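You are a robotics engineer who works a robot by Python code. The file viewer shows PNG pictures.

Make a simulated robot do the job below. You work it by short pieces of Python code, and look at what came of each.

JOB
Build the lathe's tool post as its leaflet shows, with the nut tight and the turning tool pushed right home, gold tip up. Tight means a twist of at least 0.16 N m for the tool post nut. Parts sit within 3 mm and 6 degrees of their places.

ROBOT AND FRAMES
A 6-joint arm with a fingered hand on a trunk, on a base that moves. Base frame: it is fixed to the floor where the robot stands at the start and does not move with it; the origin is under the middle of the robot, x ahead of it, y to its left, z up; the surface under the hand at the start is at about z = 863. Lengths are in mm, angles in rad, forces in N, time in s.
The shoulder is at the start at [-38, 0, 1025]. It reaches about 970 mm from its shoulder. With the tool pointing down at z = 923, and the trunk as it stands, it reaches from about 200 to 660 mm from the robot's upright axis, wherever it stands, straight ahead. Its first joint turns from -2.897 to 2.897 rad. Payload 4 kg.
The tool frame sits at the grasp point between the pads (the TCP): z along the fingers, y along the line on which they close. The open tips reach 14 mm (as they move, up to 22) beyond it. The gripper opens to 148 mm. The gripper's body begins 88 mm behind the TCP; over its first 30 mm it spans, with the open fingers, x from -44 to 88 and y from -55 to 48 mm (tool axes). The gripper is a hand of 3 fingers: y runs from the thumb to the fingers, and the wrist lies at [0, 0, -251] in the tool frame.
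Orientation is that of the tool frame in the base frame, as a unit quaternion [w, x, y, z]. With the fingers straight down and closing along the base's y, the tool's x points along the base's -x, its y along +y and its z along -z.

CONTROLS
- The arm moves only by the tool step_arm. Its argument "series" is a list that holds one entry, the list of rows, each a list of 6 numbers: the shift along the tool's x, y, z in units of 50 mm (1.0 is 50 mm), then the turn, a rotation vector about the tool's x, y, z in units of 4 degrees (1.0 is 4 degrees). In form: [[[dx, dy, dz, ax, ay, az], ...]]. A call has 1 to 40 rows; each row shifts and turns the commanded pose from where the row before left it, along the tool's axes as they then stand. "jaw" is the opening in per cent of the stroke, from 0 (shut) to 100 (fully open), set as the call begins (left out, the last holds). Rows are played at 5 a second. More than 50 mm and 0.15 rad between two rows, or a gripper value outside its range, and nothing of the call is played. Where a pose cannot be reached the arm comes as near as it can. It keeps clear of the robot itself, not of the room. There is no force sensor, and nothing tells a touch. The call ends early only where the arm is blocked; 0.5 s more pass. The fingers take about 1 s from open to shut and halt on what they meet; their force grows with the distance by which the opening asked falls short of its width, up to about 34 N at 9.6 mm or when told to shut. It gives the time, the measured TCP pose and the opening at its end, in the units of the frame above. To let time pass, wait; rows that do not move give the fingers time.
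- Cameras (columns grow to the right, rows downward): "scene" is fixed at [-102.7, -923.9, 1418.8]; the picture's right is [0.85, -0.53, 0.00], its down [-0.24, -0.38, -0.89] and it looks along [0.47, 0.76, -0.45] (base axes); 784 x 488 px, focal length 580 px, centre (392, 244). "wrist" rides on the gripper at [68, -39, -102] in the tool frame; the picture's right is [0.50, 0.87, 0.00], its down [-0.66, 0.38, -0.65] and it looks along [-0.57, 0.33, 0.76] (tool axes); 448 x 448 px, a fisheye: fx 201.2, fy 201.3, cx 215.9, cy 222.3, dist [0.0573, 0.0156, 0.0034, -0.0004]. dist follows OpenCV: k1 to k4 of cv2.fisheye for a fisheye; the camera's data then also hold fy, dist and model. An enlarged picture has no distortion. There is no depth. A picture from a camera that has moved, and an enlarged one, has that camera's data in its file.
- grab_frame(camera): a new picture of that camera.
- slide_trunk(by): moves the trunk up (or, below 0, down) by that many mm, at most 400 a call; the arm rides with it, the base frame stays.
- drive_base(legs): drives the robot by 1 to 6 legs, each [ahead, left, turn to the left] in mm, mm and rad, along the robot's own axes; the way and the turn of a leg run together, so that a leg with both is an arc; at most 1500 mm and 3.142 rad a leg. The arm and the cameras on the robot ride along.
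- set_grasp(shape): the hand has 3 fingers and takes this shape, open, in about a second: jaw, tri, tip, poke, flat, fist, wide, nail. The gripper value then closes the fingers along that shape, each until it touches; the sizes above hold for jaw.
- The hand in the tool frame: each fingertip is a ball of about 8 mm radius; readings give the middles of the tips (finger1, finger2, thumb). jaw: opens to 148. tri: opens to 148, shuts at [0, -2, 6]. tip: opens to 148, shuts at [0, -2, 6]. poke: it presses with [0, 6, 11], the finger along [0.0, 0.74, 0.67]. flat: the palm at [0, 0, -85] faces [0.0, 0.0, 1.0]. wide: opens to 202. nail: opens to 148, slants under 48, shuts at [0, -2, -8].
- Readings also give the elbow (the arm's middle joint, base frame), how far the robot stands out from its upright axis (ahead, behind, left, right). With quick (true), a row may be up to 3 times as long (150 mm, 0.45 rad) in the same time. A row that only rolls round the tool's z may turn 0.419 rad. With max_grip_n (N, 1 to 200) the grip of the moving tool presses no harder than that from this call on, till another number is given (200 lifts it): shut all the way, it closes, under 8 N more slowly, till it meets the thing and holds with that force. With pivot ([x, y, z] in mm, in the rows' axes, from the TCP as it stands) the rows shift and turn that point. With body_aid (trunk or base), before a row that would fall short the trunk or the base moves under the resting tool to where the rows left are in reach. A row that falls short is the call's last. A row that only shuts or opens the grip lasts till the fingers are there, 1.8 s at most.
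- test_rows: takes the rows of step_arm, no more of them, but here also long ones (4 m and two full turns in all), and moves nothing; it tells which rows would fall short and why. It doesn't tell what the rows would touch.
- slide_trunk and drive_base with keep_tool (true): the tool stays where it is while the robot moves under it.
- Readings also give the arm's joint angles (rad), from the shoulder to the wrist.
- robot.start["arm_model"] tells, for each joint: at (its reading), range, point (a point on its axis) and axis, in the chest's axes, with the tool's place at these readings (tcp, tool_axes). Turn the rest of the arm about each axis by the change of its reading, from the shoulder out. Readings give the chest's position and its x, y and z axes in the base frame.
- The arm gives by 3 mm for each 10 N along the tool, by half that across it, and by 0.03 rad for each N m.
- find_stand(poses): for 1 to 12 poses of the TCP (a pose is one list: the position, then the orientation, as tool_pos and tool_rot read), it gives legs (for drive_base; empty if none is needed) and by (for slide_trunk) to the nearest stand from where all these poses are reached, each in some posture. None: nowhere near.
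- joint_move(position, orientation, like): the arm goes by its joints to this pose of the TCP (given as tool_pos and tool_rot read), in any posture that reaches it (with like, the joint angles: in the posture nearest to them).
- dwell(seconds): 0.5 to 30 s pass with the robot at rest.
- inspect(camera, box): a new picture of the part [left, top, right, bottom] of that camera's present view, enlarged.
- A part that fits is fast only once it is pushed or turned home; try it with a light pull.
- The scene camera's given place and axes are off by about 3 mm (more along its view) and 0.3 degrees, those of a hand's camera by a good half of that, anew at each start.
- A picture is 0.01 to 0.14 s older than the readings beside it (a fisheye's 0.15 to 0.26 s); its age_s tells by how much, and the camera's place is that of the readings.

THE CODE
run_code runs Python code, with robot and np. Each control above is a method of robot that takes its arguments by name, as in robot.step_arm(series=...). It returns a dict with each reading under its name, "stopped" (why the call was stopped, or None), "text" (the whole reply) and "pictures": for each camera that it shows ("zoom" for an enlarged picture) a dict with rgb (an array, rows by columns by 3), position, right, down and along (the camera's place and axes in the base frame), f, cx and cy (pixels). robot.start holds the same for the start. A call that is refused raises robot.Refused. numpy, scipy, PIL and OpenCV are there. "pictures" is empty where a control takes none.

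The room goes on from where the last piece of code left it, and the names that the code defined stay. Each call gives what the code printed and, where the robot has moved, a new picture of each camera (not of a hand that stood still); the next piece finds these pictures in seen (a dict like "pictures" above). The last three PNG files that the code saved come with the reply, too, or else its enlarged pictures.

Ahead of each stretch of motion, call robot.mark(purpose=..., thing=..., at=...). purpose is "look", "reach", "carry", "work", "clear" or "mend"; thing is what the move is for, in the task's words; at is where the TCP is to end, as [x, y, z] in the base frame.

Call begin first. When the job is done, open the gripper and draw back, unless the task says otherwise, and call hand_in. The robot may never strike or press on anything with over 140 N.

Request:
begin()

```text
The code runs in /workdir/runs/start0.
t: 0.0
tool_pos: [344.2, 13.0, 1220.5]
tool_rot: [0.0, 0.0, 1.0, 0.0]
gripper_width: 147.8
shape: jaw
fingertips: [[71.0, 40.9, 5.2], [-71.2, 41.1, 6.4], [-0.4, -81.6, 6.2]]
joint angles: [-0.038, -0.173, 0.0, 1.452, -0.007, 1.674, -1.534]
elbow: [6.4, -1.2, 1399.6]
trunk travel left (down, up): [-175.0, 142.0]
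robot x, y, heading: [-0.7, 0.6, -0.005]
stands out: [428.0, 313.0, 360.0, 260.0]
chest position: [-68.2, -0.5, 1030.4]
chest axes: [[0.9823, 0.0, -0.1875], [0.0, 1.0, 0.0], [0.1875, 0.0, 0.9823]]
at 0 s; pictures: scene, wrist
```

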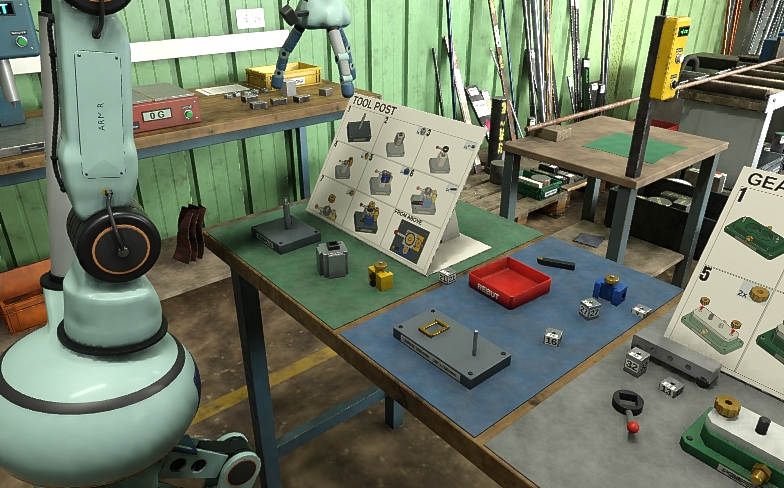

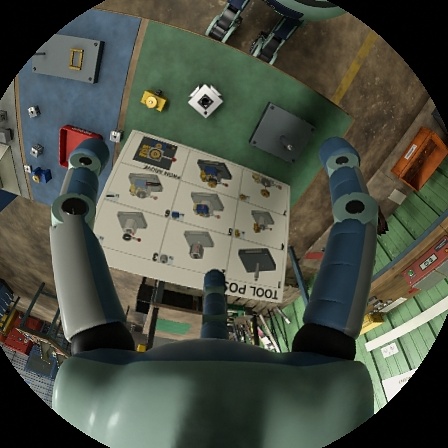

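```python
r=robot.inspect(camera="scene", box=[300,85,500,285])
print(r['text'])
print(robot.start.keys())
print(robot.start['arm_model'])
for k,v in robot.start['pictures'].items():
    print(k,{a:b for a,b in v.items() if a!='rgb'})
```

```text
2.44 times; it has an f, cx and cy of its own
dict_keys(['stopped', 'text', 't', 'tool_pos', 'tool_rot', 'gripper_width', 'shape', 'fingertips', 'joint angles', 'elbow', 'trunk travel left (down, up)', 'robot x, y, heading', 'stands out', 'chest position', 'chest axes', 'pictures', 'arm_model'])
{'at': [-0.03857, -0.17296, 0.0, 1.45229, -0.00733, 1.6736, -1.53362], 'range': [[-2.86234, 2.86234], [-1.46608, 2.05949], [0.0, 0.0], [0.03491, 2.56563], [-2.86234, 2.86234], [-2.00713, 2.00713], [-3.00197, 3.00197]], 'point': [[30.0, 0.0, -167.5], [30.0, 0.0, 0.0], [10.7, -0.7, 110.6], [3.0, -1.0, 375.4], [97.9, 2.6, 443.6], [322.9, 11.3, 511.1], [336.0, 11.3, 442.4]], 'axis': [[0.0, 0.0, -1.0], [-0.0386, 0.9993, 0.0], [0.0, 0.0, 0.0], [-0.0386, 0.9993, 0.0], [0.9571, 0.037, 0.2875], [-0.0365, 0.9993, -0.007], [0.1878, 0.0, -0.9822]], 'slides': [False, False, False, False, False, False, False], 'tcp': [369.9, 11.3, 264.9], 'tool_axes': [[-0.9822, -0.0001, -0.1878], [-0.0001, 1.0, 0.0], [0.1878, 0.0, -0.9822]]}
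scene {'position': array([-102.7, -923.9, 1418.8]), 'right': array([ 0.8477, -0.5304,  0.    ]), 'down': array([-0.2368, -0.3784, -0.8948]), 'along': array([ 0.4746,  0.7586, -0.4464]), 'f': 580.1, 'cx': 392.0, 'cy': 244.0, 'age_s': 0.084}
wrist {'position': array([ 277.7,  -26.7, 1324.1]), 'right': array([-0.4996,  0.8662, -0.0017]), 'down': array([0.6547, 0.3789, 0.654 ]), 'along': array([ 0.5672,  0.3256, -0.7565]), 'f': 201.2, 'cx': 215.9, 'cy': 222.3, 'fy': 201.3, 'dist': array([ 0.0573,  0.0156,  0.0034, -0.0004]), 'model': 'fisheye', 'age_s': 0.181}
at 0 s; pictures: 002_zoom.png
```

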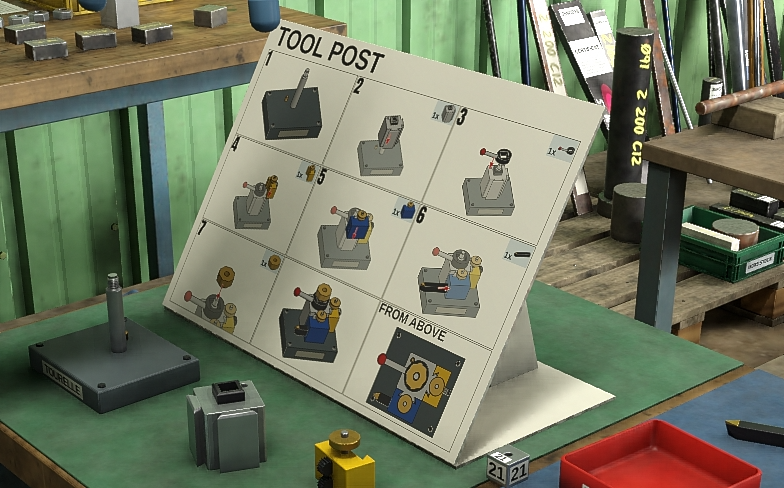

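```python
from PIL import Image
import cv2
def save(img,name): Image.fromarray(np.asarray(img).astype(np.uint8)).save(name)
def insp(cam,box,name=None):
    r=robot.inspect(camera=cam, box=box)
    p=r['pictures']['zoom']
    if name: save(p['rgb'],name)
    return p
a=insp('scene',[335,100,465,180],'a.png')
b=insp('scene',[315,140,445,220],'b.png')
c=insp('scene',[305,190,435,270],'c.png')
```

```text
at 0 s; pictures: a.png, b.png, c.png
```

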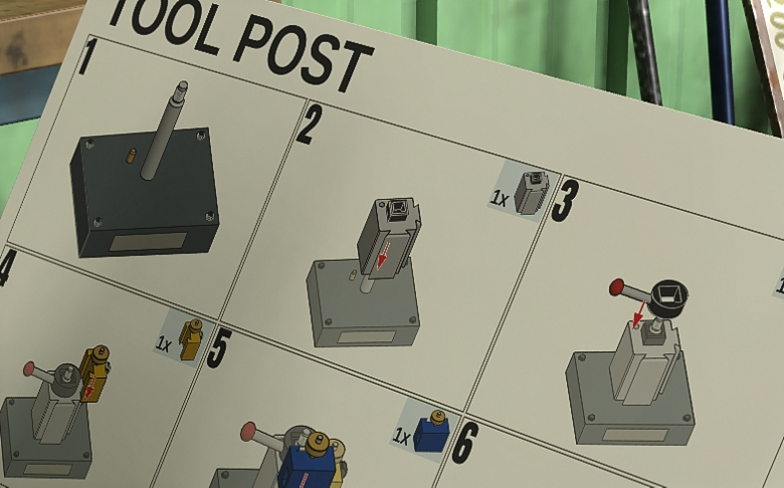

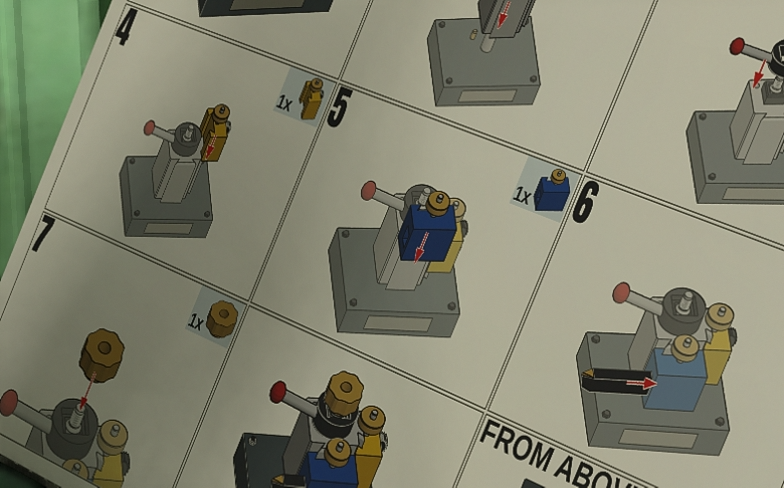

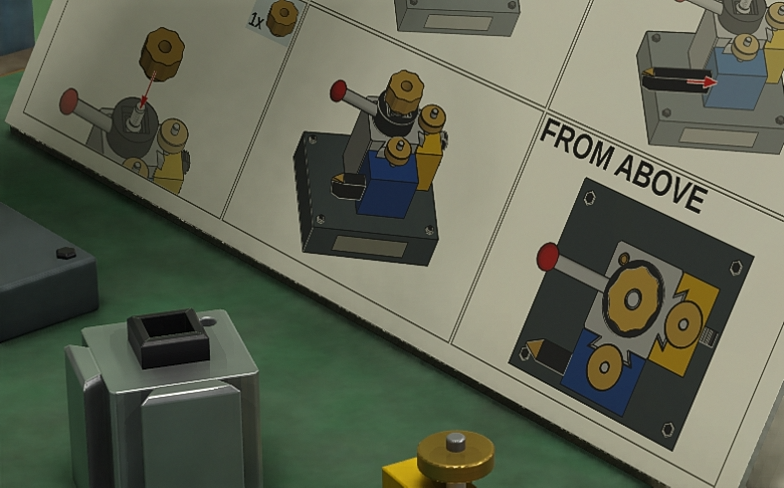

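```python
a=insp('scene',[240,185,370,266],'a.png')
b=insp('scene',[300,225,430,306],'b.png')
c=insp('scene',[520,245,650,326],'c.png')
```

```text
at 0 s; pictures: a.png, b.png, c.png
```

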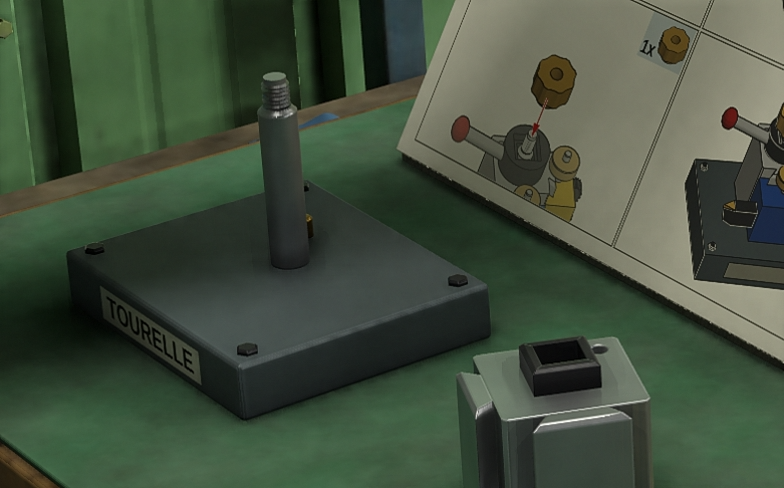

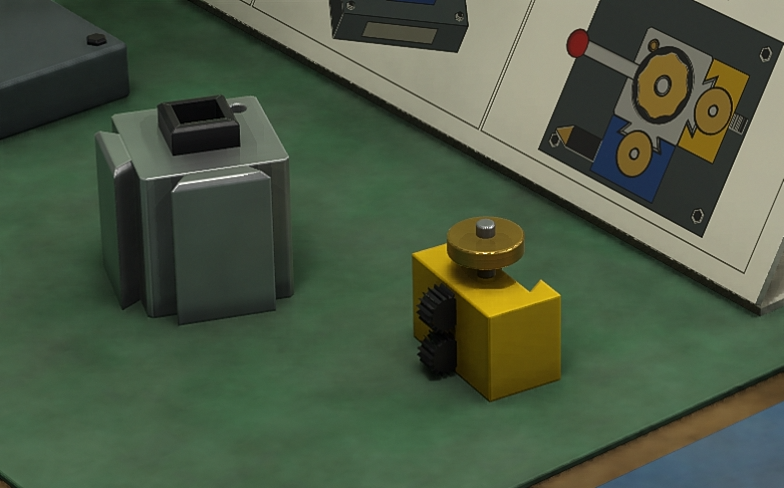

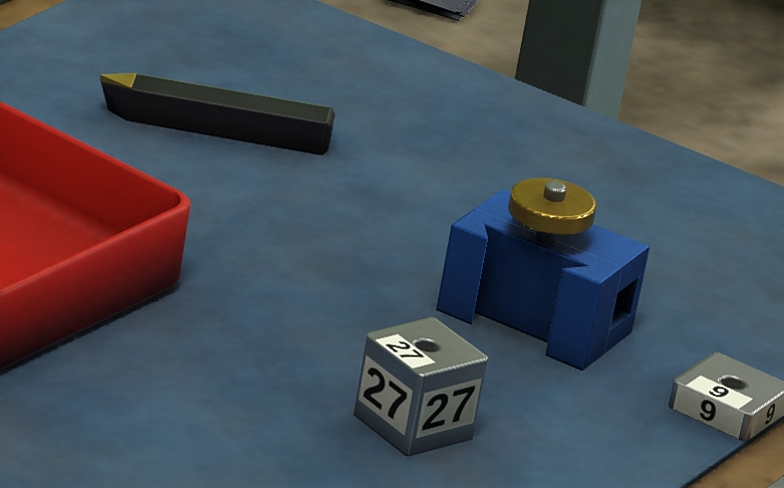

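```python
a=insp('scene',[590,330,784,450],'a.png')
b=insp('scene',[380,290,580,410],'b.png')
c=insp('scene',[640,160,784,400],'c.png')
```

```text
at 0 s; pictures: a.png, b.png, c.png
```

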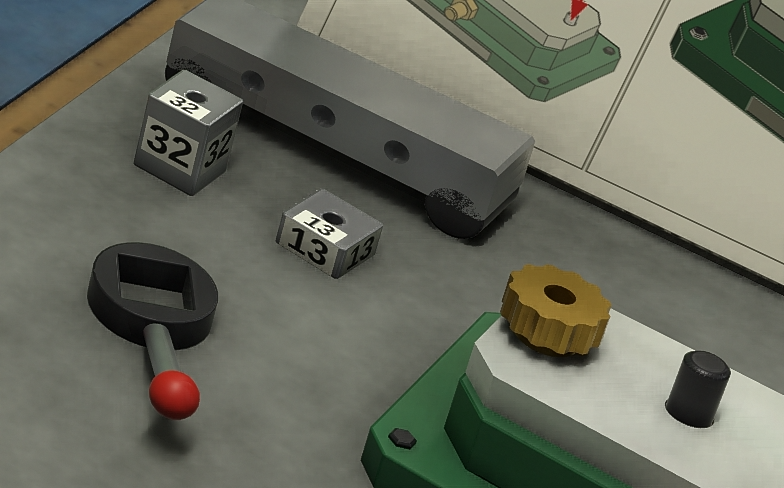

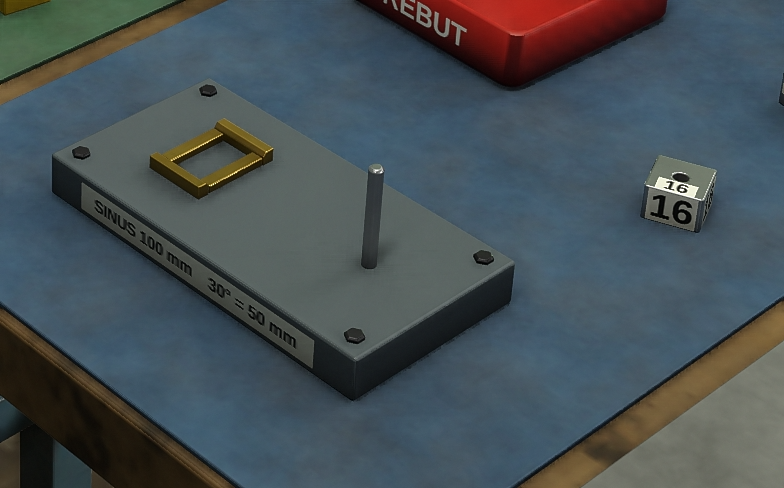

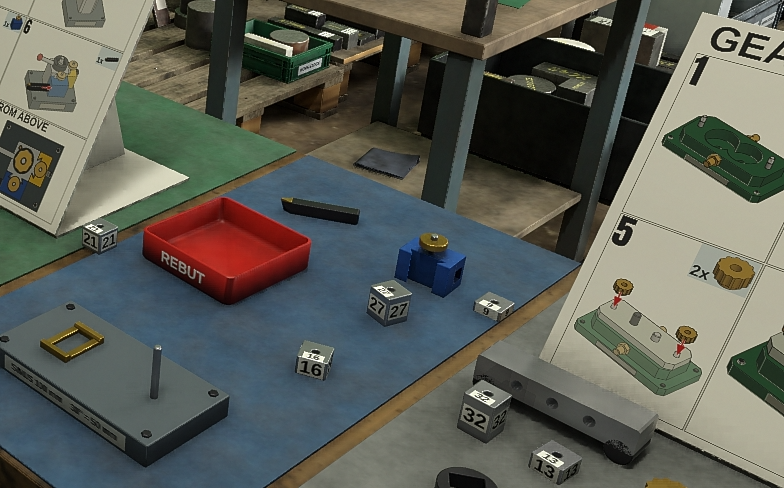

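```python
a=insp('wrist',[0,20,150,200],'a.png')
b=insp('wrist',[120,50,340,180],'b.png')
c=insp('wrist',[90,120,310,320],'c.png')
print({k:v for k,v in a.items() if k!='rgb'}, a['rgb'].shape)
```

```text
{'position': array([ 277.7,  -26.7, 1324.1]), 'right': array([-0.4996,  0.8662, -0.0017]), 'down': array([0.6547, 0.3789, 0.654 ]), 'along': array([ 0.5672,  0.3256, -0.7565]), 'f': 220.7, 'cx': 473.1, 'cy': 473.1, 'age_s': 0.181} (448, 448, 3)
at 0 s; pictures: a.png, b.png, c.png
```

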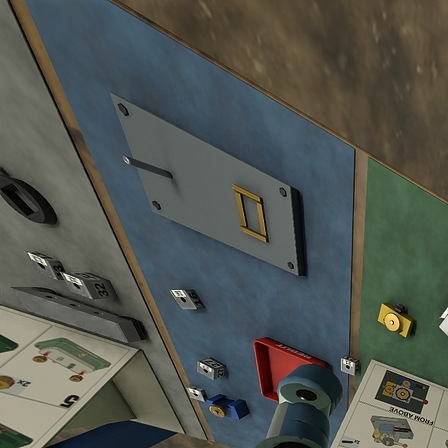

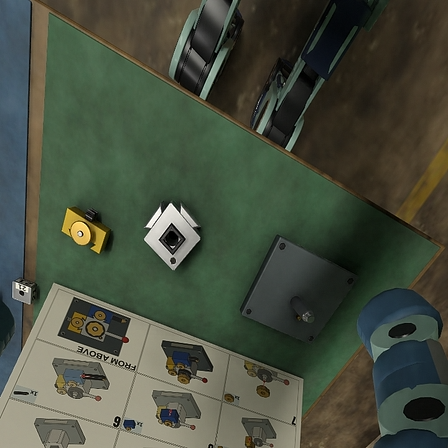

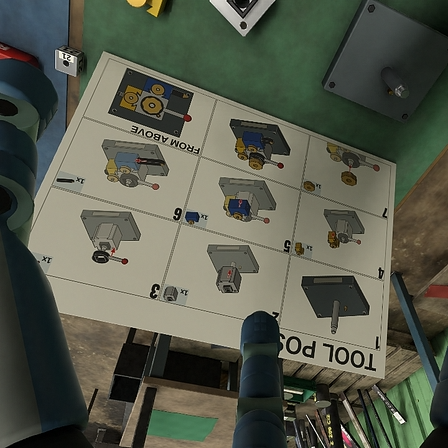

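```python
a=insp('wrist',[0,60,60,220],'a.png')
b=insp('scene',[654,400,784,488],'b.png')
im=robot.start['pictures']['wrist']['rgb']
save(cv2.resize(im,None,fx=2.5,fy=2.5,interpolation=cv2.INTER_CUBIC),'c.png')
```

```text
at 0 s; pictures: a.png, b.png, c.png
```

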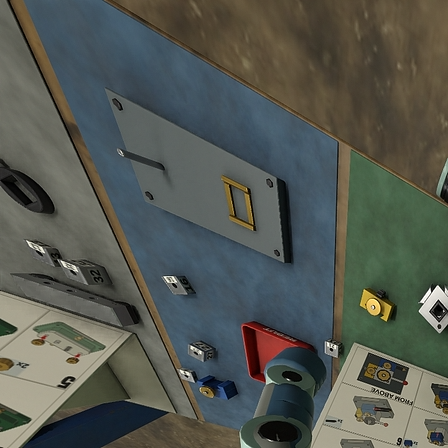

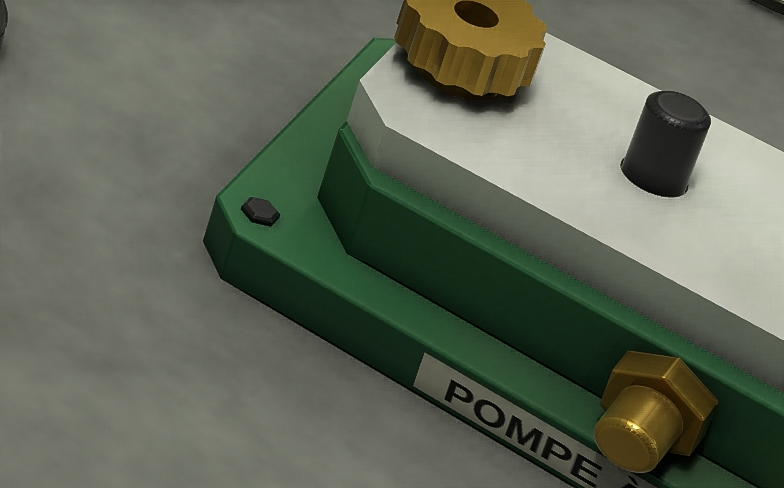

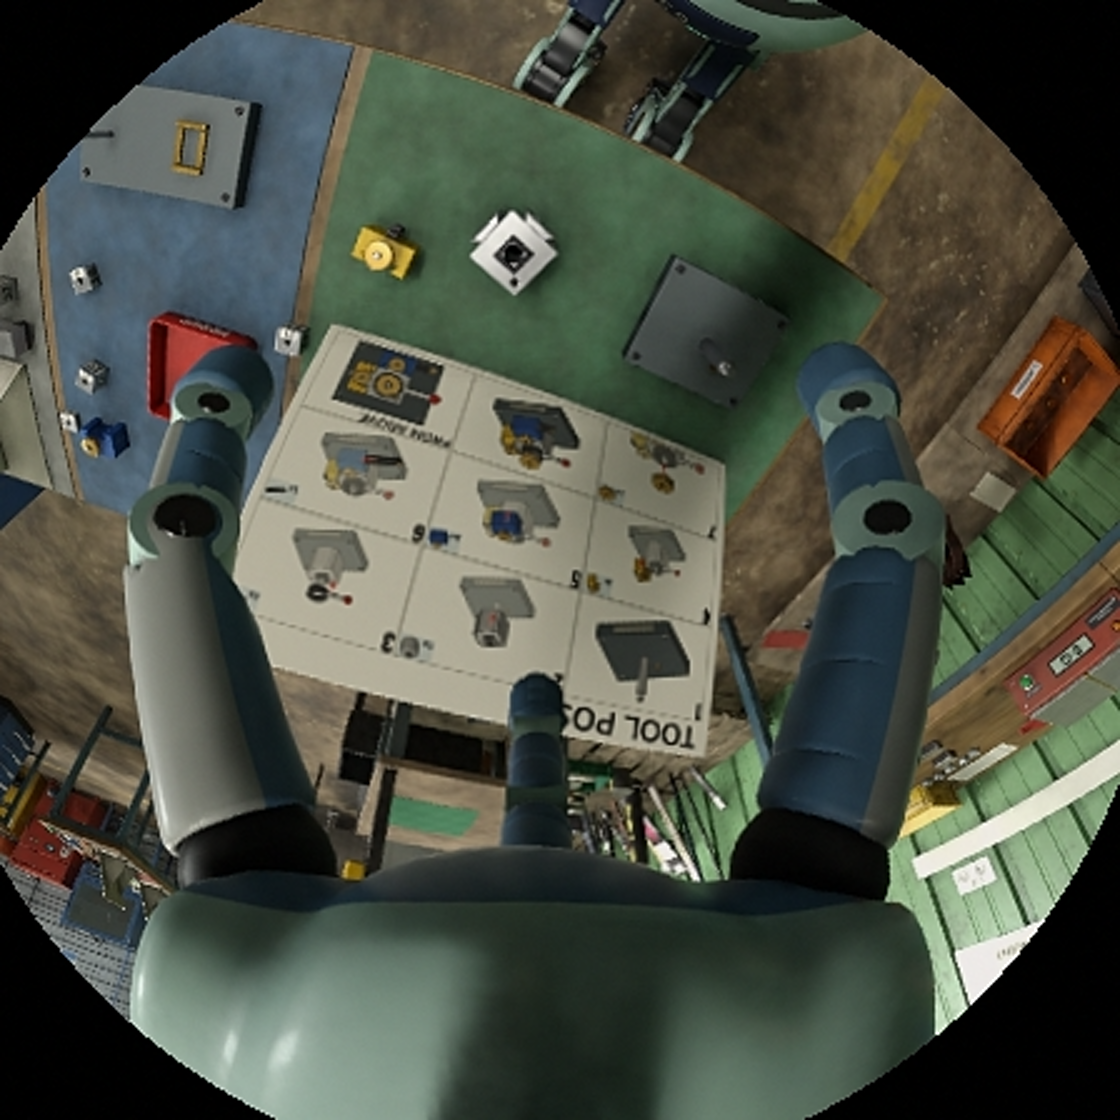

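```python
import numpy as np, cv2
from scipy.spatial.transform import Rotation as Rot
from scipy.optimize import least_squares
np.set_printoptions(precision=2, suppress=True, linewidth=160)
def ray(p,u,v):
    if p.get('model')=='fisheye':
        K=np.array([[p['f'],0,p['cx']],[0,p['fy'],p['cy']],[0,0,1]],float)
        x,y=cv2.fisheye.undistortPoints(np.array([[[u,v]]],float),K,np.array(p['dist'],float)).ravel()
    else:
        x=(u-p['cx'])/p['f']; y=(v-p['cy'])/p['f']
    d=np.array(p['right'])*x+np.array(p['down'])*y+np.array(p['along'])
    return np.array(p['position'],float), d/np.linalg.norm(d)
def bp(p,u,v,z):
    o,d=ray(p,u,v); return o+d*(z-o[2])/d[2]
def proj(p,P):
    P=np.atleast_2d(P)-np.array(p['position'])
    c=np.stack([P@np.array(p['right']),P@np.array(p['down']),P@np.array(p['along'])],1)
    if p.get('model')=='fisheye':
        r=np.hypot(c[:,0],c[:,1]); th=np.arctan2(r,c[:,2]); k=p['dist']
        td=th*(1+k[0]*th**2+k[1]*th**4+k[2]*th**6+k[3]*th**8)
        return np.stack([p['f']*td*c[:,0]/np.maximum(r,1e-9)+p['cx'],p['fy']*td*c[:,1]/np.maximum(r,1e-9)+p['cy']],1)
    return np.stack([p['f']*c[:,0]/c[:,2]+p['cx'],p['f']*c[:,1]/c[:,2]+p['cy']],1)
def tri(obs):
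    A=np.zeros((3,3));b=np.zeros(3)
    for p,u,v in obs:
        o,d=ray(p,u,v); M=np.eye(3)-np.outer(d,d); A+=M; b+=M@o
    X=np.linalg.solve(A,b)
    return X,[np.linalg.norm(np.cross(X-ray(p,u,v)[0],ray(p,u,v)[1])) for p,u,v in obs]
def show(p,name,crop=None,s=2,gamma=1.0,grid=20,lines=None,pts=None):
    im=p['rgb']
    if crop is None: crop=[0,0,im.shape[1],im.shape[0]]
    l,t,r,b=[int(c) for c in crop]
    l=max(l,0);t=max(t,0)
    c=im[t:b,l:r].astype(np.float32)/255
    c=(np.clip(c,0,1)**gamma*255).astype(np.uint8)
    c=np.ascontiguousarray(cv2.resize(c,None,fx=s,fy=s,interpolation=cv2.INTER_CUBIC))
    def T(u,v): return ((u-l)*s-0.5+PXO*s,(v-t)*s-0.5+PXO*s)
    if grid:
        for u in range((l//grid+1)*grid,r,grid):
            x=int(round(T(u,0)[0])); cv2.line(c,(x,0),(x,6),(255,255,0),1)
            if (u//grid)%2==0: cv2.putText(c,str(u),(x-12,18),0,0.38,(255,255,0),1)
        for v in range((t//grid+1)*grid,b,grid):
            y=int(round(T(0,v)[1])); cv2.line(c,(0,y),(6,y),(255,255,0),1)
            if (v//grid)%2==0: cv2.putText(c,str(v),(8,y+4),0,0.38,(255,255,0),1)
    if lines is not None:
        for L in lines:
            col=(255,0,255)
            if isinstance(L,tuple): L,col=L
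            q=proj(p,np.array(L)); q=np.array([T(*a) for a in q])
            cv2.polylines(c,[np.round(q*16).astype(np.int32)],False,col,1,cv2.LINE_AA,4)
    if pts is not None:
        for u,v in pts:
            x,y=T(u,v); cv2.circle(c,(int(round(x*16)),int(round(y*16))),48,(255,0,0),1,cv2.LINE_AA,4)
    if name: save(c,name)
    return c
PXO=0.5
S0=robot.start['pictures']['scene']; W0=robot.start['pictures']['wrist']
sb=insp('scene',[240,185,370,266])
sbody=insp('scene',[300,225,430,306])
wb=insp('wrist',[245,95,320,170])
wbody=insp('wrist',[170,65,245,140])
wy=insp('wrist',[115,65,190,140])
for p in (sb,wb,wbody,wy): print({k:v for k,v in p.items() if k in('f','cx','cy')})
show(wb,'a.png',s=2,gamma=0.7); show(wbody,'b.png',s=2); show(sb,'c.png',crop=[40,50,520,440],s=2,gamma=0.7)
```

```text
{'f': 3494.7, 'cx': 916.1, 'cy': 355.5}
{'f': 885.8, 'cx': -121.8, 'cy': 683.7}
{'f': 855.6, 'cx': 268.2, 'cy': 814.8}
{'f': 762.7, 'cx': 524.8, 'cy': 776.3}
at 0 s; pictures: a.png, b.png, c.png
```

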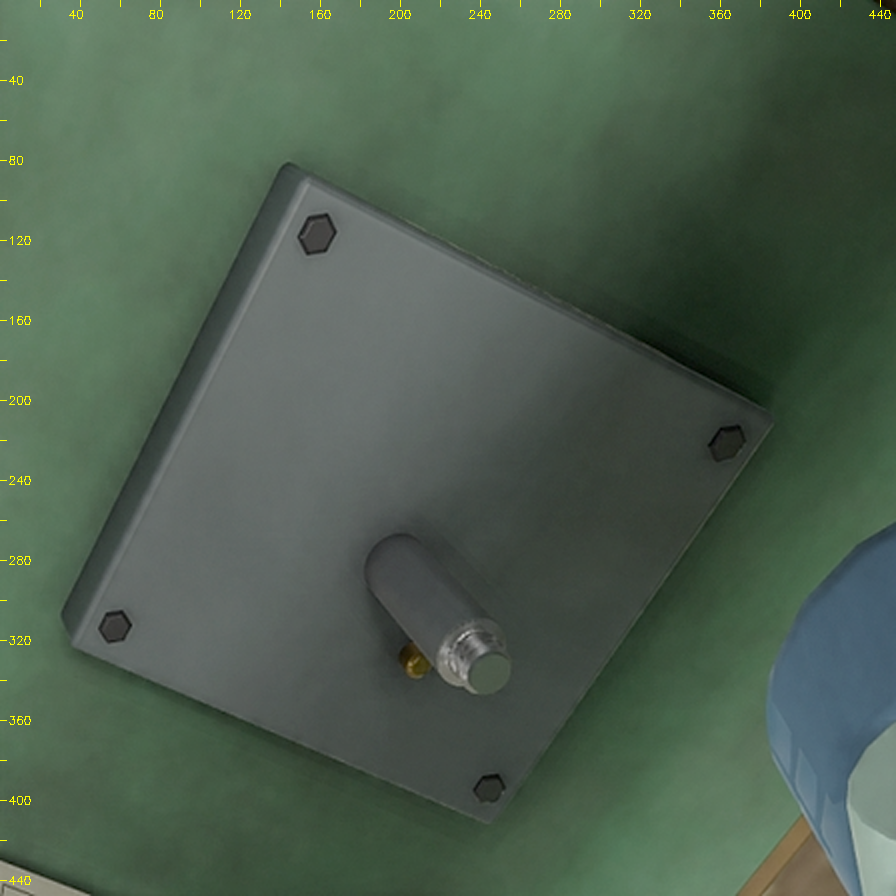

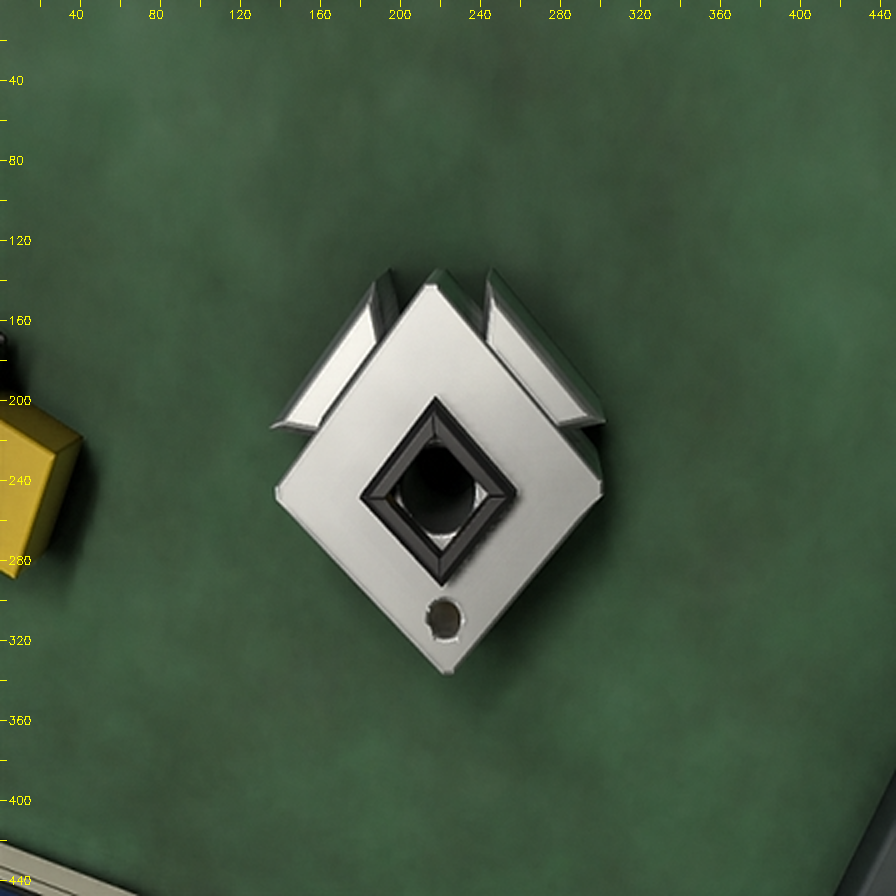

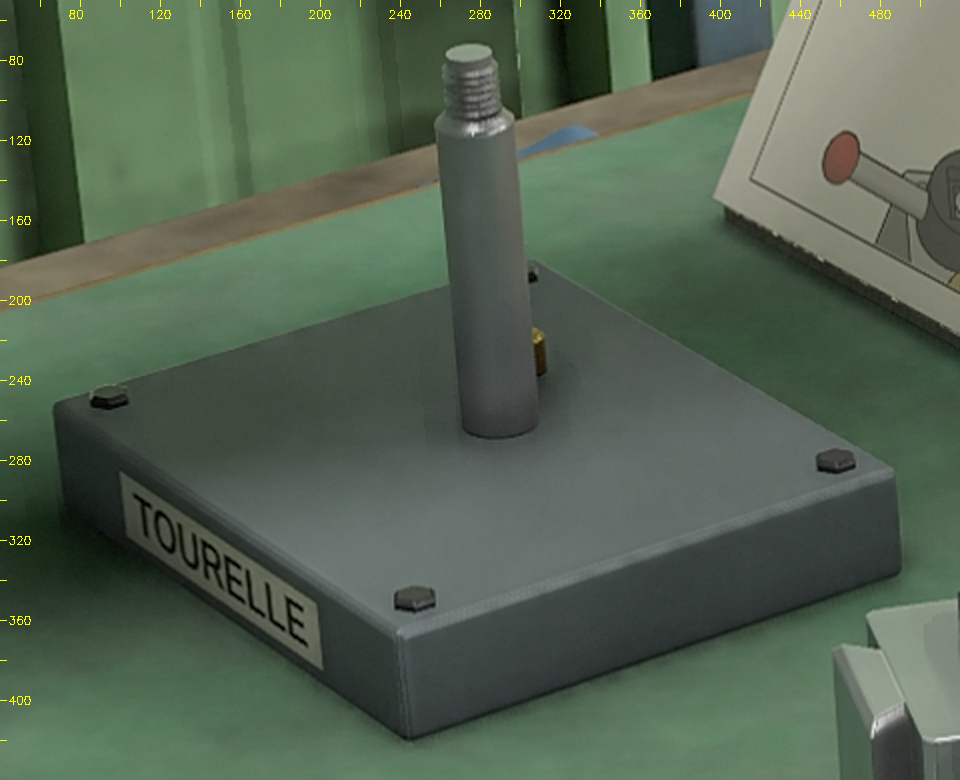

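```python
for n,a,b in [('bolt -x+y',(94.5,248),(363.5,221.5)),('bolt -x-y',(247,348),(158.5,117)),('bolt +x-y',(457.5,279.5),(57.5,313.5)),('stud top',(274.5,76),(244.5,336.5)),('corner bottom',(245.5,420),(144,81))]:
    print(n,tri([(sb,*a),(wb,*b)]))
show(sbody,'a.png',crop=[80,80,320,340],s=4,gamma=0.8)
show(sbody,'b.png',crop=[390,190,590,420],s=4,gamma=0.8)
show(wy,'c.png',crop=[100,100,350,350],s=4,gamma=0.8)
```

```text
bolt -x+y (array([257.64, 214.22, 885.68]), [np.float64(0.9556241920577879), np.float64(0.955624192057892)])
bolt -x-y (array([273.02, 106.89, 886.26]), [np.float64(1.1526941727924143), np.float64(1.1526941727924471)])
bolt +x-y (array([358.35, 119.44, 886.06]), [np.float64(1.2707269350200343), np.float64(1.2707269350199915)])
stud top (array([314.52, 167.7 , 956.84]), [np.float64(0.9553016600251946), np.float64(0.9553016600252153)])
corner bottom (array([266.47,  99.02, 863.76]), [np.float64(0.4842129288041146), np.float64(0.48421292880416683)])
at 0 s; pictures: a.png, b.png, c.png
```

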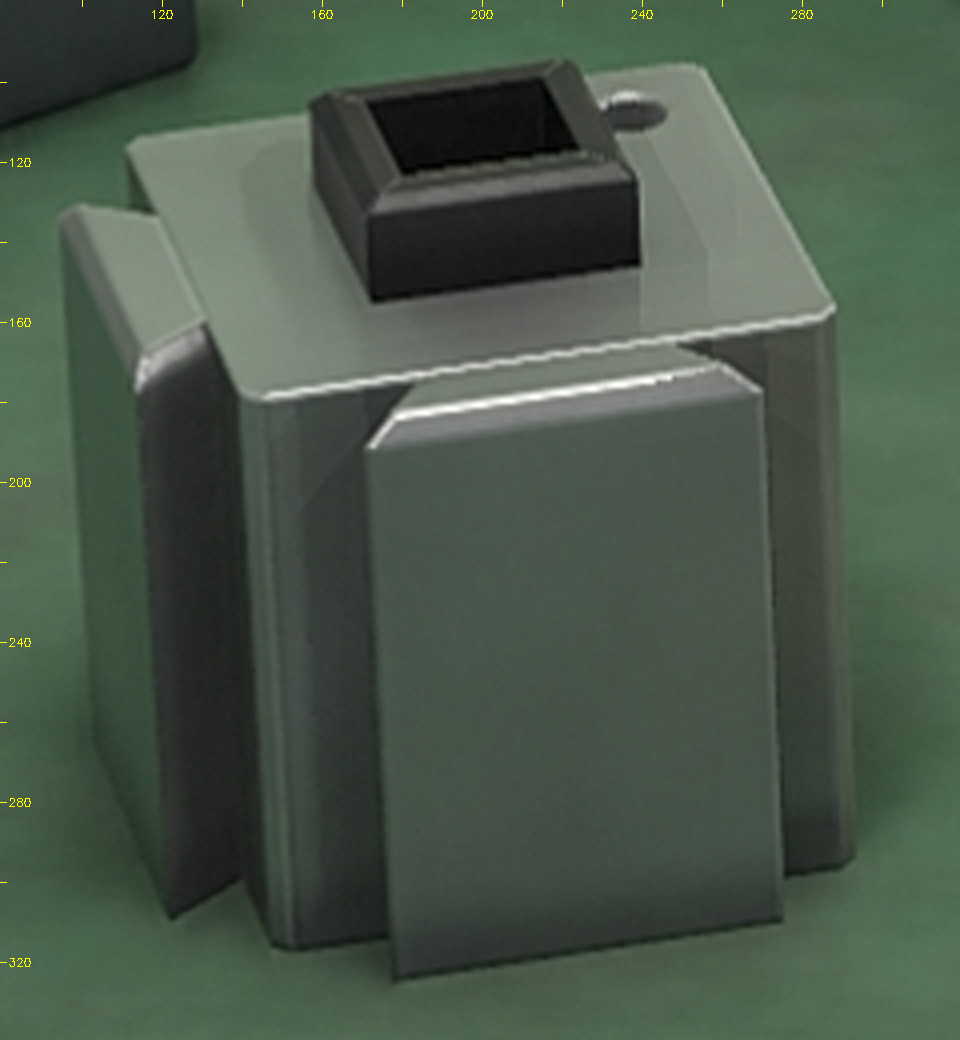

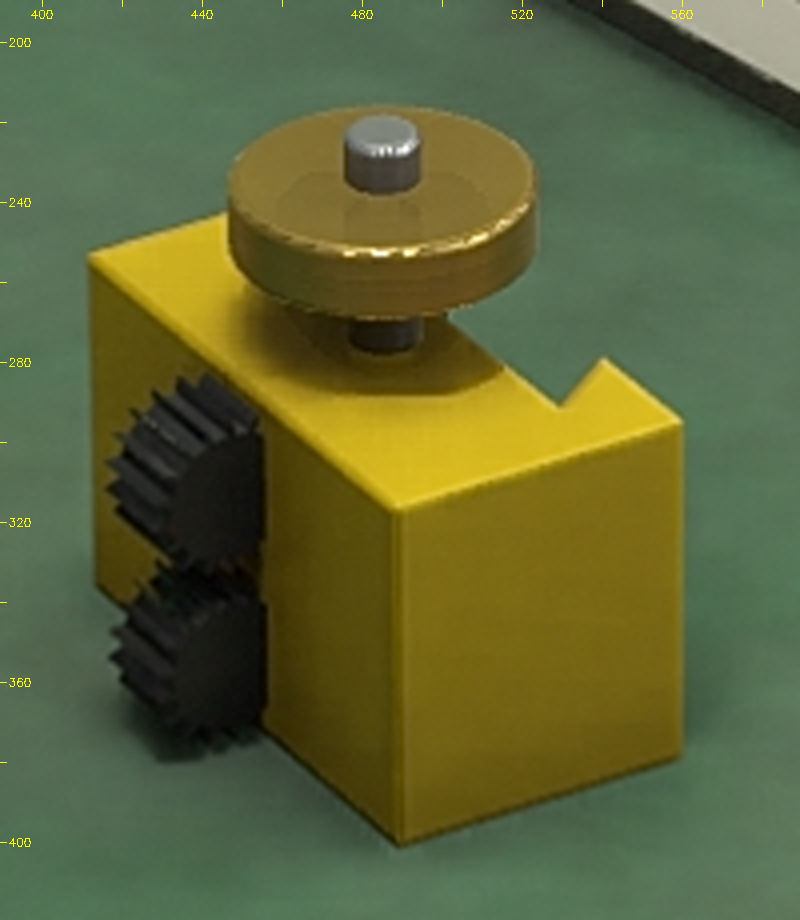

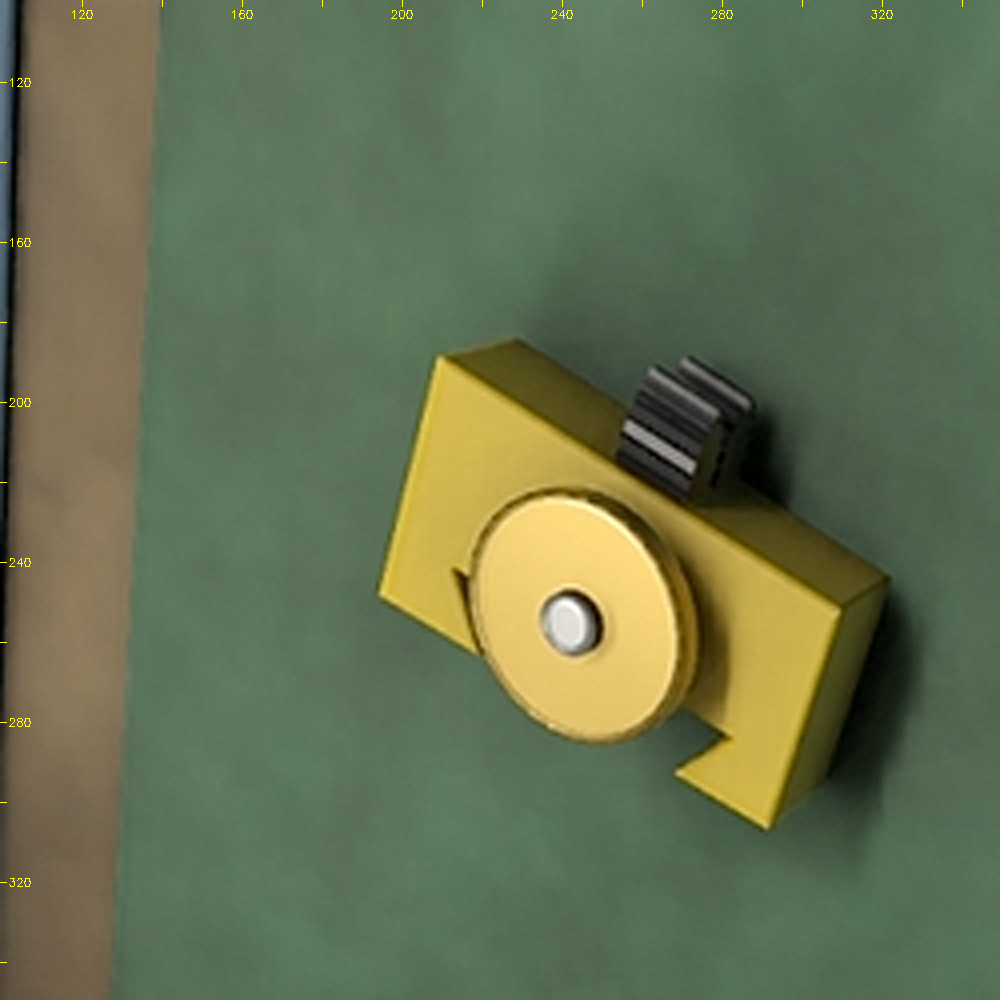

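```python
def T2(n,pa,a,pb,b):
    X,e=tri([(pa,*a),(pb,*b)]); print(n,X,np.round(e[0],2)); return X
B1=T2('c dove',sbody,(141.75,180.75),wbody,(216,140))
B2=T2('c nr',sbody,(290,158.25),wbody,(136.5,246.5))
B3=T2('c pin',sbody,(255,95.75),wbody,(224,339))
B4=T2('c fl',sbody,(110.5,115),wbody,(303.5,244))
T2('pinhole',sbody,(238.5,107.5),wbody,(222,309.5))
print([np.linalg.norm(a-b) for a,b in((B1,B2),(B2,B3),(B3,B4),(B4,B1))],(B1+B2+B3+B4)/4)
for a,b in((B1,B2),(B4,B3),(B1,B4),(B2,B3)): print(np.degrees(np.arctan2(*(b-a)[1::-1])))
YA=T2('YA',sbody,(412,254),wy,(310.25,252));YB=T2('YB',sbody,(489.75,318),wy,(209.75,189.25));YC=T2('YC',sbody,(561,295.75),wy,(194.5,249))
YD=T2('YD',sbody,(541,279.25),wy,(218.5,263.5));YE=T2('YE',sbody,(530.25,292.25),wy,(213.25,242));T2('screw',sbody,(485.5,223.75),wy,(242,256));T2('Bbot',sbody,(490.5,402),wy,(229.5,184.5))
for n,q in (('F',(292,307.75)),('G',(268.75,293.25)),('H',(282.75,284.5))): print(n,bp(wy,*q,YA[2]))
print('pin',bp(wb,208,331,893))
wl=insp('wrist',[125,125,185,185]); 
show(wl,'a.png',s=2,grid=0)
sl=insp('scene',[385,218,435,262]); show(sl,'b.png',s=1,grid=0,gamma=0.7)
```

```text
c dove [302.81 -34.64 912.47] 1.3
c nr [348.74 -46.74 913.25] 1.23
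c pin [360.53  -0.49 912.9 ] 1.27
c fl [314.2   11.26 913.01] 1.45
pinhole [351.21  -6.51 913.53] 1.12
[np.float64(47.49593793248346), np.float64(47.72451761852125), np.float64(47.8032219385846), np.float64(47.297577739792736)] [331.57 -17.65 912.91]
-14.752508521323568
-14.234424169838421
76.07098821974215
75.68932024087249
YA [368.29 -89.89 893.33] 1.55
YB [ 368.4  -136.83  893.23] 1.64
YC [ 393.89 -136.96  893.52] 1.83
YD [ 393.79 -125.61  893.93] 1.86
YE [ 386.94 -130.16  893.49] 1.71
screw [ 381.19 -113.32  911.17] 1.62
Bbot [ 368.31 -136.79  863.62] 1.55
F [395.83 -90.53 893.33]
G [ 395.61 -102.23  893.33]
H [388.75 -97.52 893.33]
pin [328.76 183.96 893.  ]
at 0 s; pictures: a.png, b.png
```

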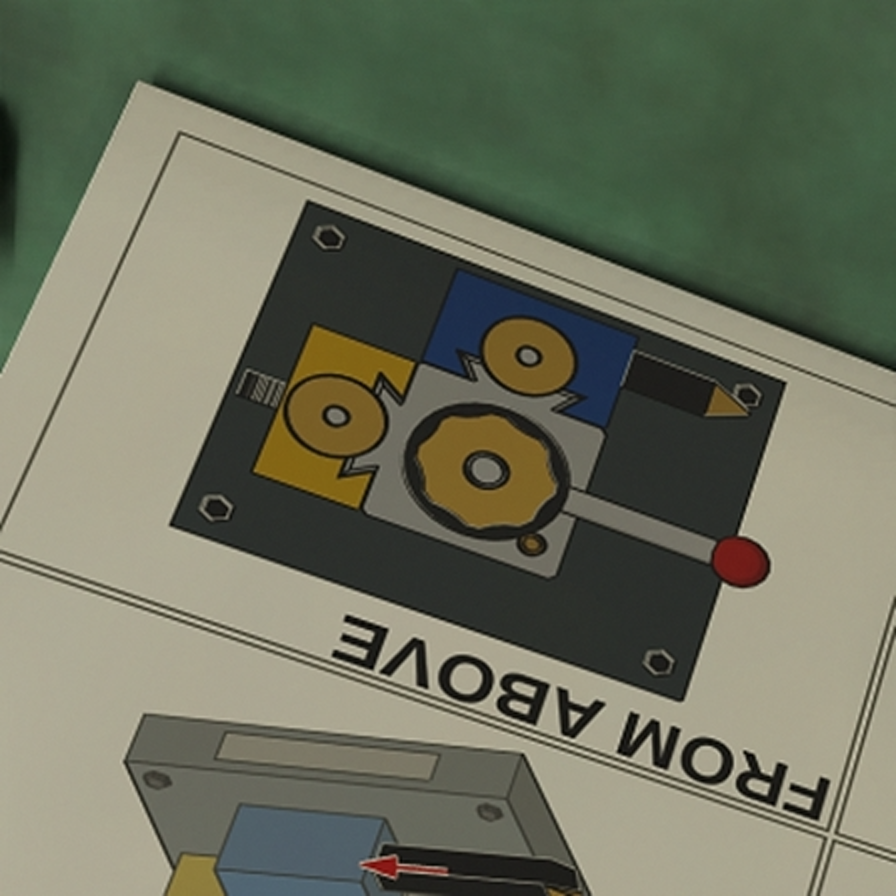

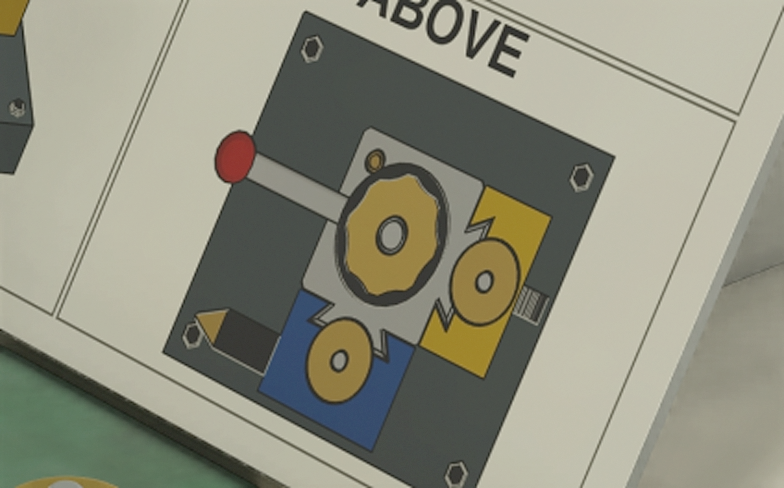

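```python
src=np.array([(328,237),(747,396),(659,662),(215,508)],np.float32)/2-0.5
# plate coords: a (away from label), b (to the left as seen from label); image: right=-b, up=a ; 7px/mm
ab=np.array([(-43,-54),(-43,54),(43,54),(43,-54)],float)
sc=7; dst=np.array([(490-b*sc,400-a*sc) for a,b in ab],np.float32)
H=cv2.getPerspectiveTransform(src,dst)
im=cv2.warpPerspective(wl['rgb'],H,(980,800),flags=cv2.INTER_CUBIC)
for b in range(-60,70,10):
    cv2.line(im,(490-b*sc,0),(490-b*sc,12),(255,0,0),1); cv2.putText(im,str(b),(490-b*sc-10,26),0,0.45,(255,0,0),1)
for a in range(-50,60,10):
    cv2.line(im,(0,400-a*sc),(12,400-a*sc),(255,0,0),1); cv2.putText(im,str(a),(14,400-a*sc+4),0,0.45,(255,0,0),1)
save(im,'a.png')
sblue=insp('scene',[520,245,650,326])
slev=insp('scene',[570,370,700,451])
show(sblue,'b.png',crop=[420,160,670,390],s=4,gamma=0.7); show(slev,'c.png',crop=[220,100,480,420],s=3,gamma=0.7)
```

```text
at 0 s; pictures: a.png, b.png, c.png
```

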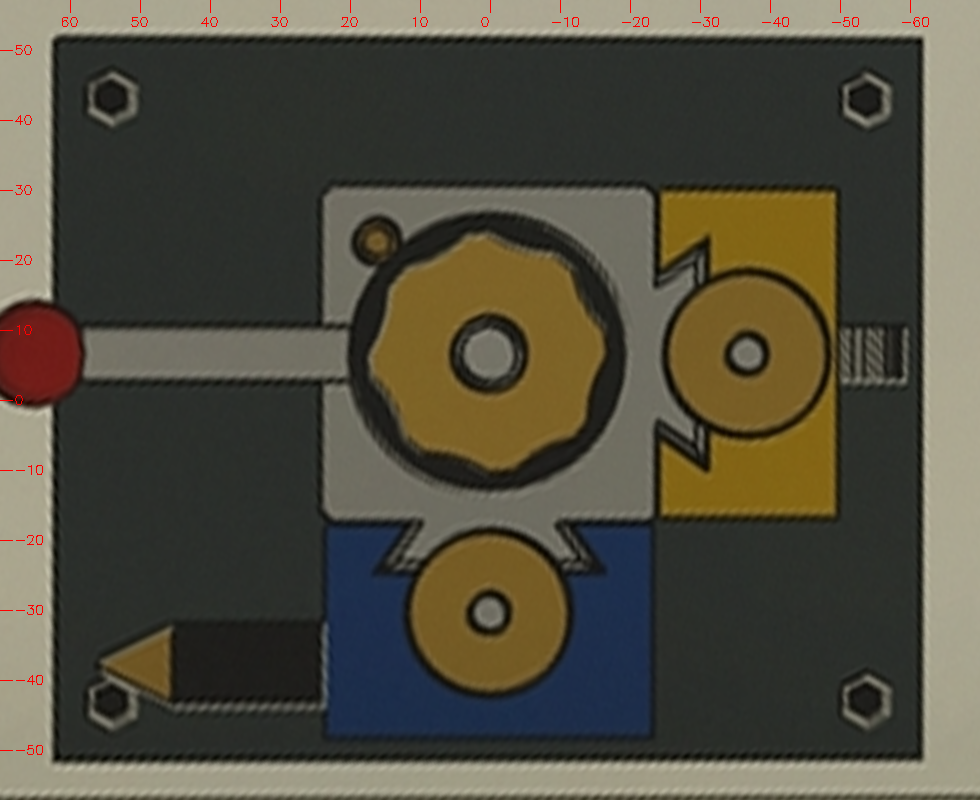

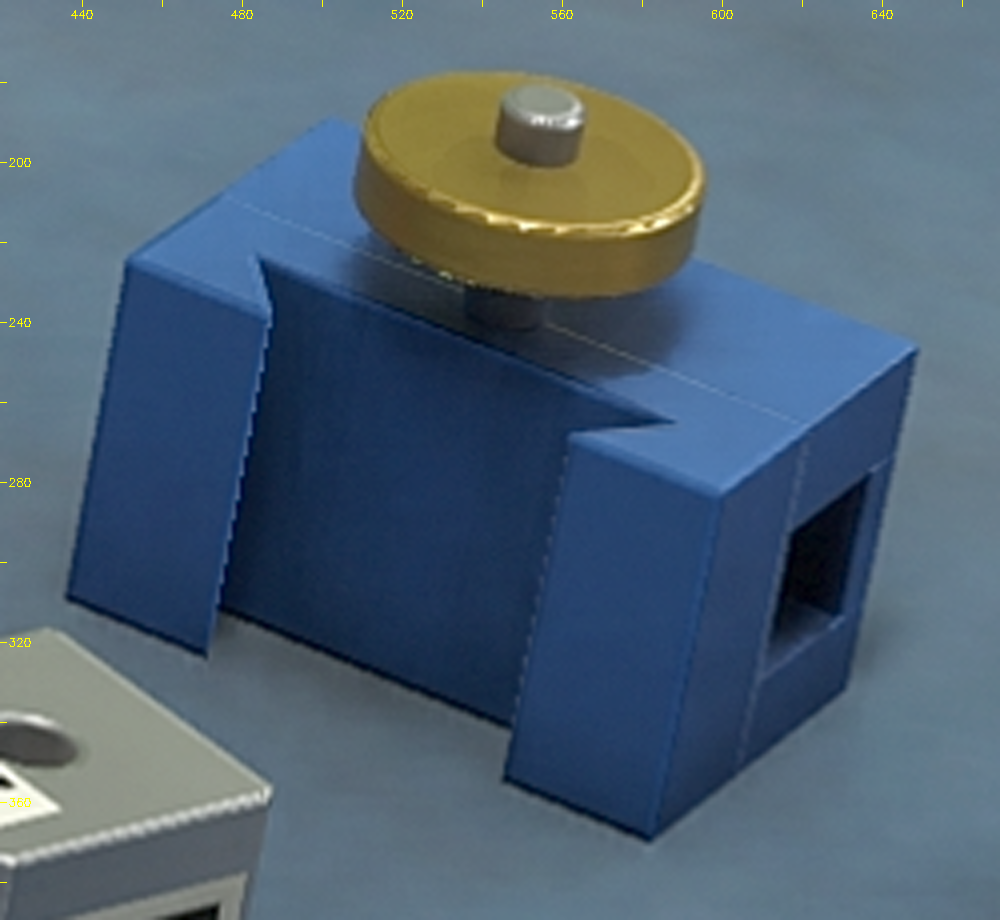

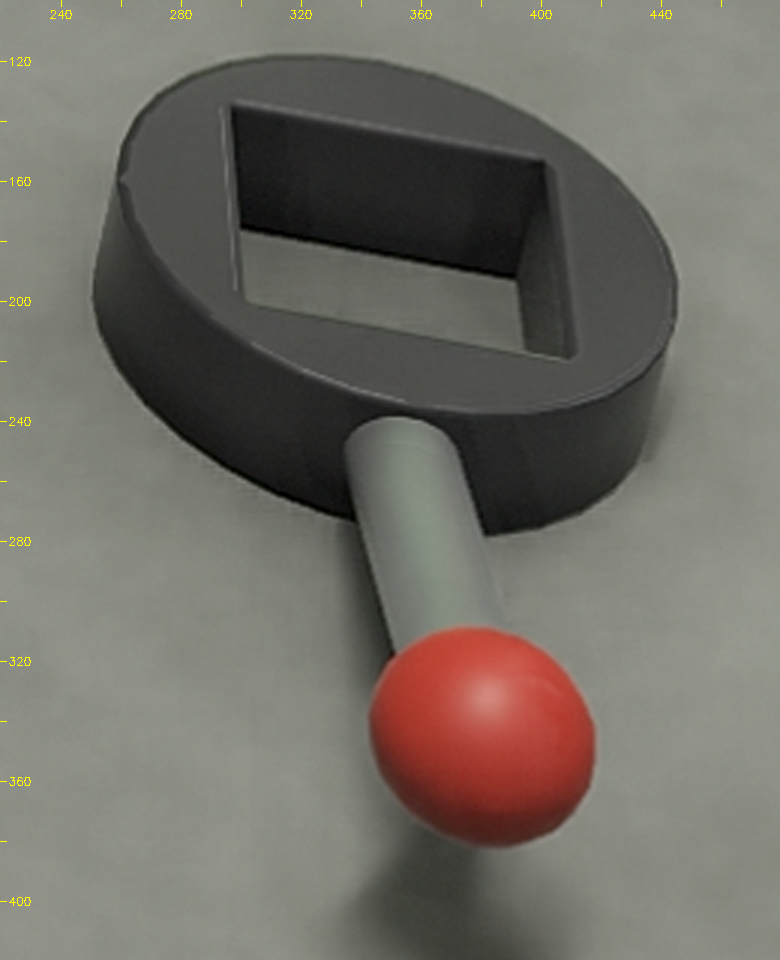

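```python
Z0=863.5
print('blue bottoms',bp(sblue,420+66/4,160+598/4,Z0),bp(sblue,420+652/4,160+842/4,Z0),bp(sblue,420+848/4,160+687/4,Z0))
print('blue screw',bp(sblue,420+541/4,160+102/4,911.2))
print('tool',bp(sblue,101,76,Z0+12),bp(sblue,331,115,Z0+12),bp(sblue,327,154,Z0))
for q in ((229,103),(550,161),(578,360),(243,301)): print('lever sq',bp(slev,220+q[0]/3,100+q[1]/3,Z0+11))
print('ball',[bp(slev,220+483/3,100+737/3,z) for z in (875,880,885,890)])
print('leaflet', bp(S0,306,212,Z0),bp(S0,426,275,Z0))
print('top L',tri([(S0,354,92),(W0,283,303)]))
print('gear leaflet',bp(S0,664,336,Z0),bp(S0,783,392,Z0))
print('table edge',bp(S0,203,231,Z0),bp(S0,535,487,Z0),bp(S0,783,487,Z0))
print('tray',bp(S0,515,308,Z0),bp(S0,470,287,Z0),bp(S0,550,290,Z0))
print('cube27',bp(sblue,412,455,Z0),'cube9',bp(sblue,745,440,Z0))
import inspect as _i
print([m for m in dir(robot) if not m.startswith('_')])
h=insp('scene',[240,0,390,110]); show(h,'a.png',s=1,grid=0)
```

```text
blue bottoms [ 683.17 -353.83  863.5 ] [ 692.68 -399.74  863.5 ] [ 722.61 -393.36  863.5 ]
blue screw [ 699.82 -374.11  911.2 ]
tool [ 688.33 -206.23  875.5 ] [ 732.27 -265.77  875.5 ] [ 729.11 -269.14  863.5 ]
lever sq [ 498.69 -557.74  874.5 ]
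lever sq [ 514.04 -575.08  874.5 ]
lever sq [ 497.27 -590.3   874.5 ]
lever sq [ 481.38 -572.86  874.5 ]
ball [array([ 458.19, -611.87,  875.  ]), array([ 453.04, -614.74,  880.  ]), array([ 447.88, -617.61,  885.  ]), array([ 442.72, -620.48,  890.  ])]
leaflet [403.58 276.25 863.5 ] [ 472.16 -129.19  863.5 ]
top L (array([ 562.46,  312.19, 1124.5 ]), [np.float64(1.3481262966040755), np.float64(1.348126296604132)])
gear leaflet [ 684.99 -499.25  863.5 ] [ 708.46 -673.23  863.5 ]
table edge [162.64 300.26 863.5 ] [ 292.44 -606.54  863.5 ] [ 537.49 -759.86  863.5 ]
tray [ 537.25 -308.22  863.5 ] [ 515.74 -209.93  863.5 ] [ 634.37 -296.93  863.5 ]
cube27 [ 615.75 -403.3   863.5 ] cube9 [ 701.69 -448.19  863.5 ]
['Refused', 'start']
at 0 s; pictures: a.png
```

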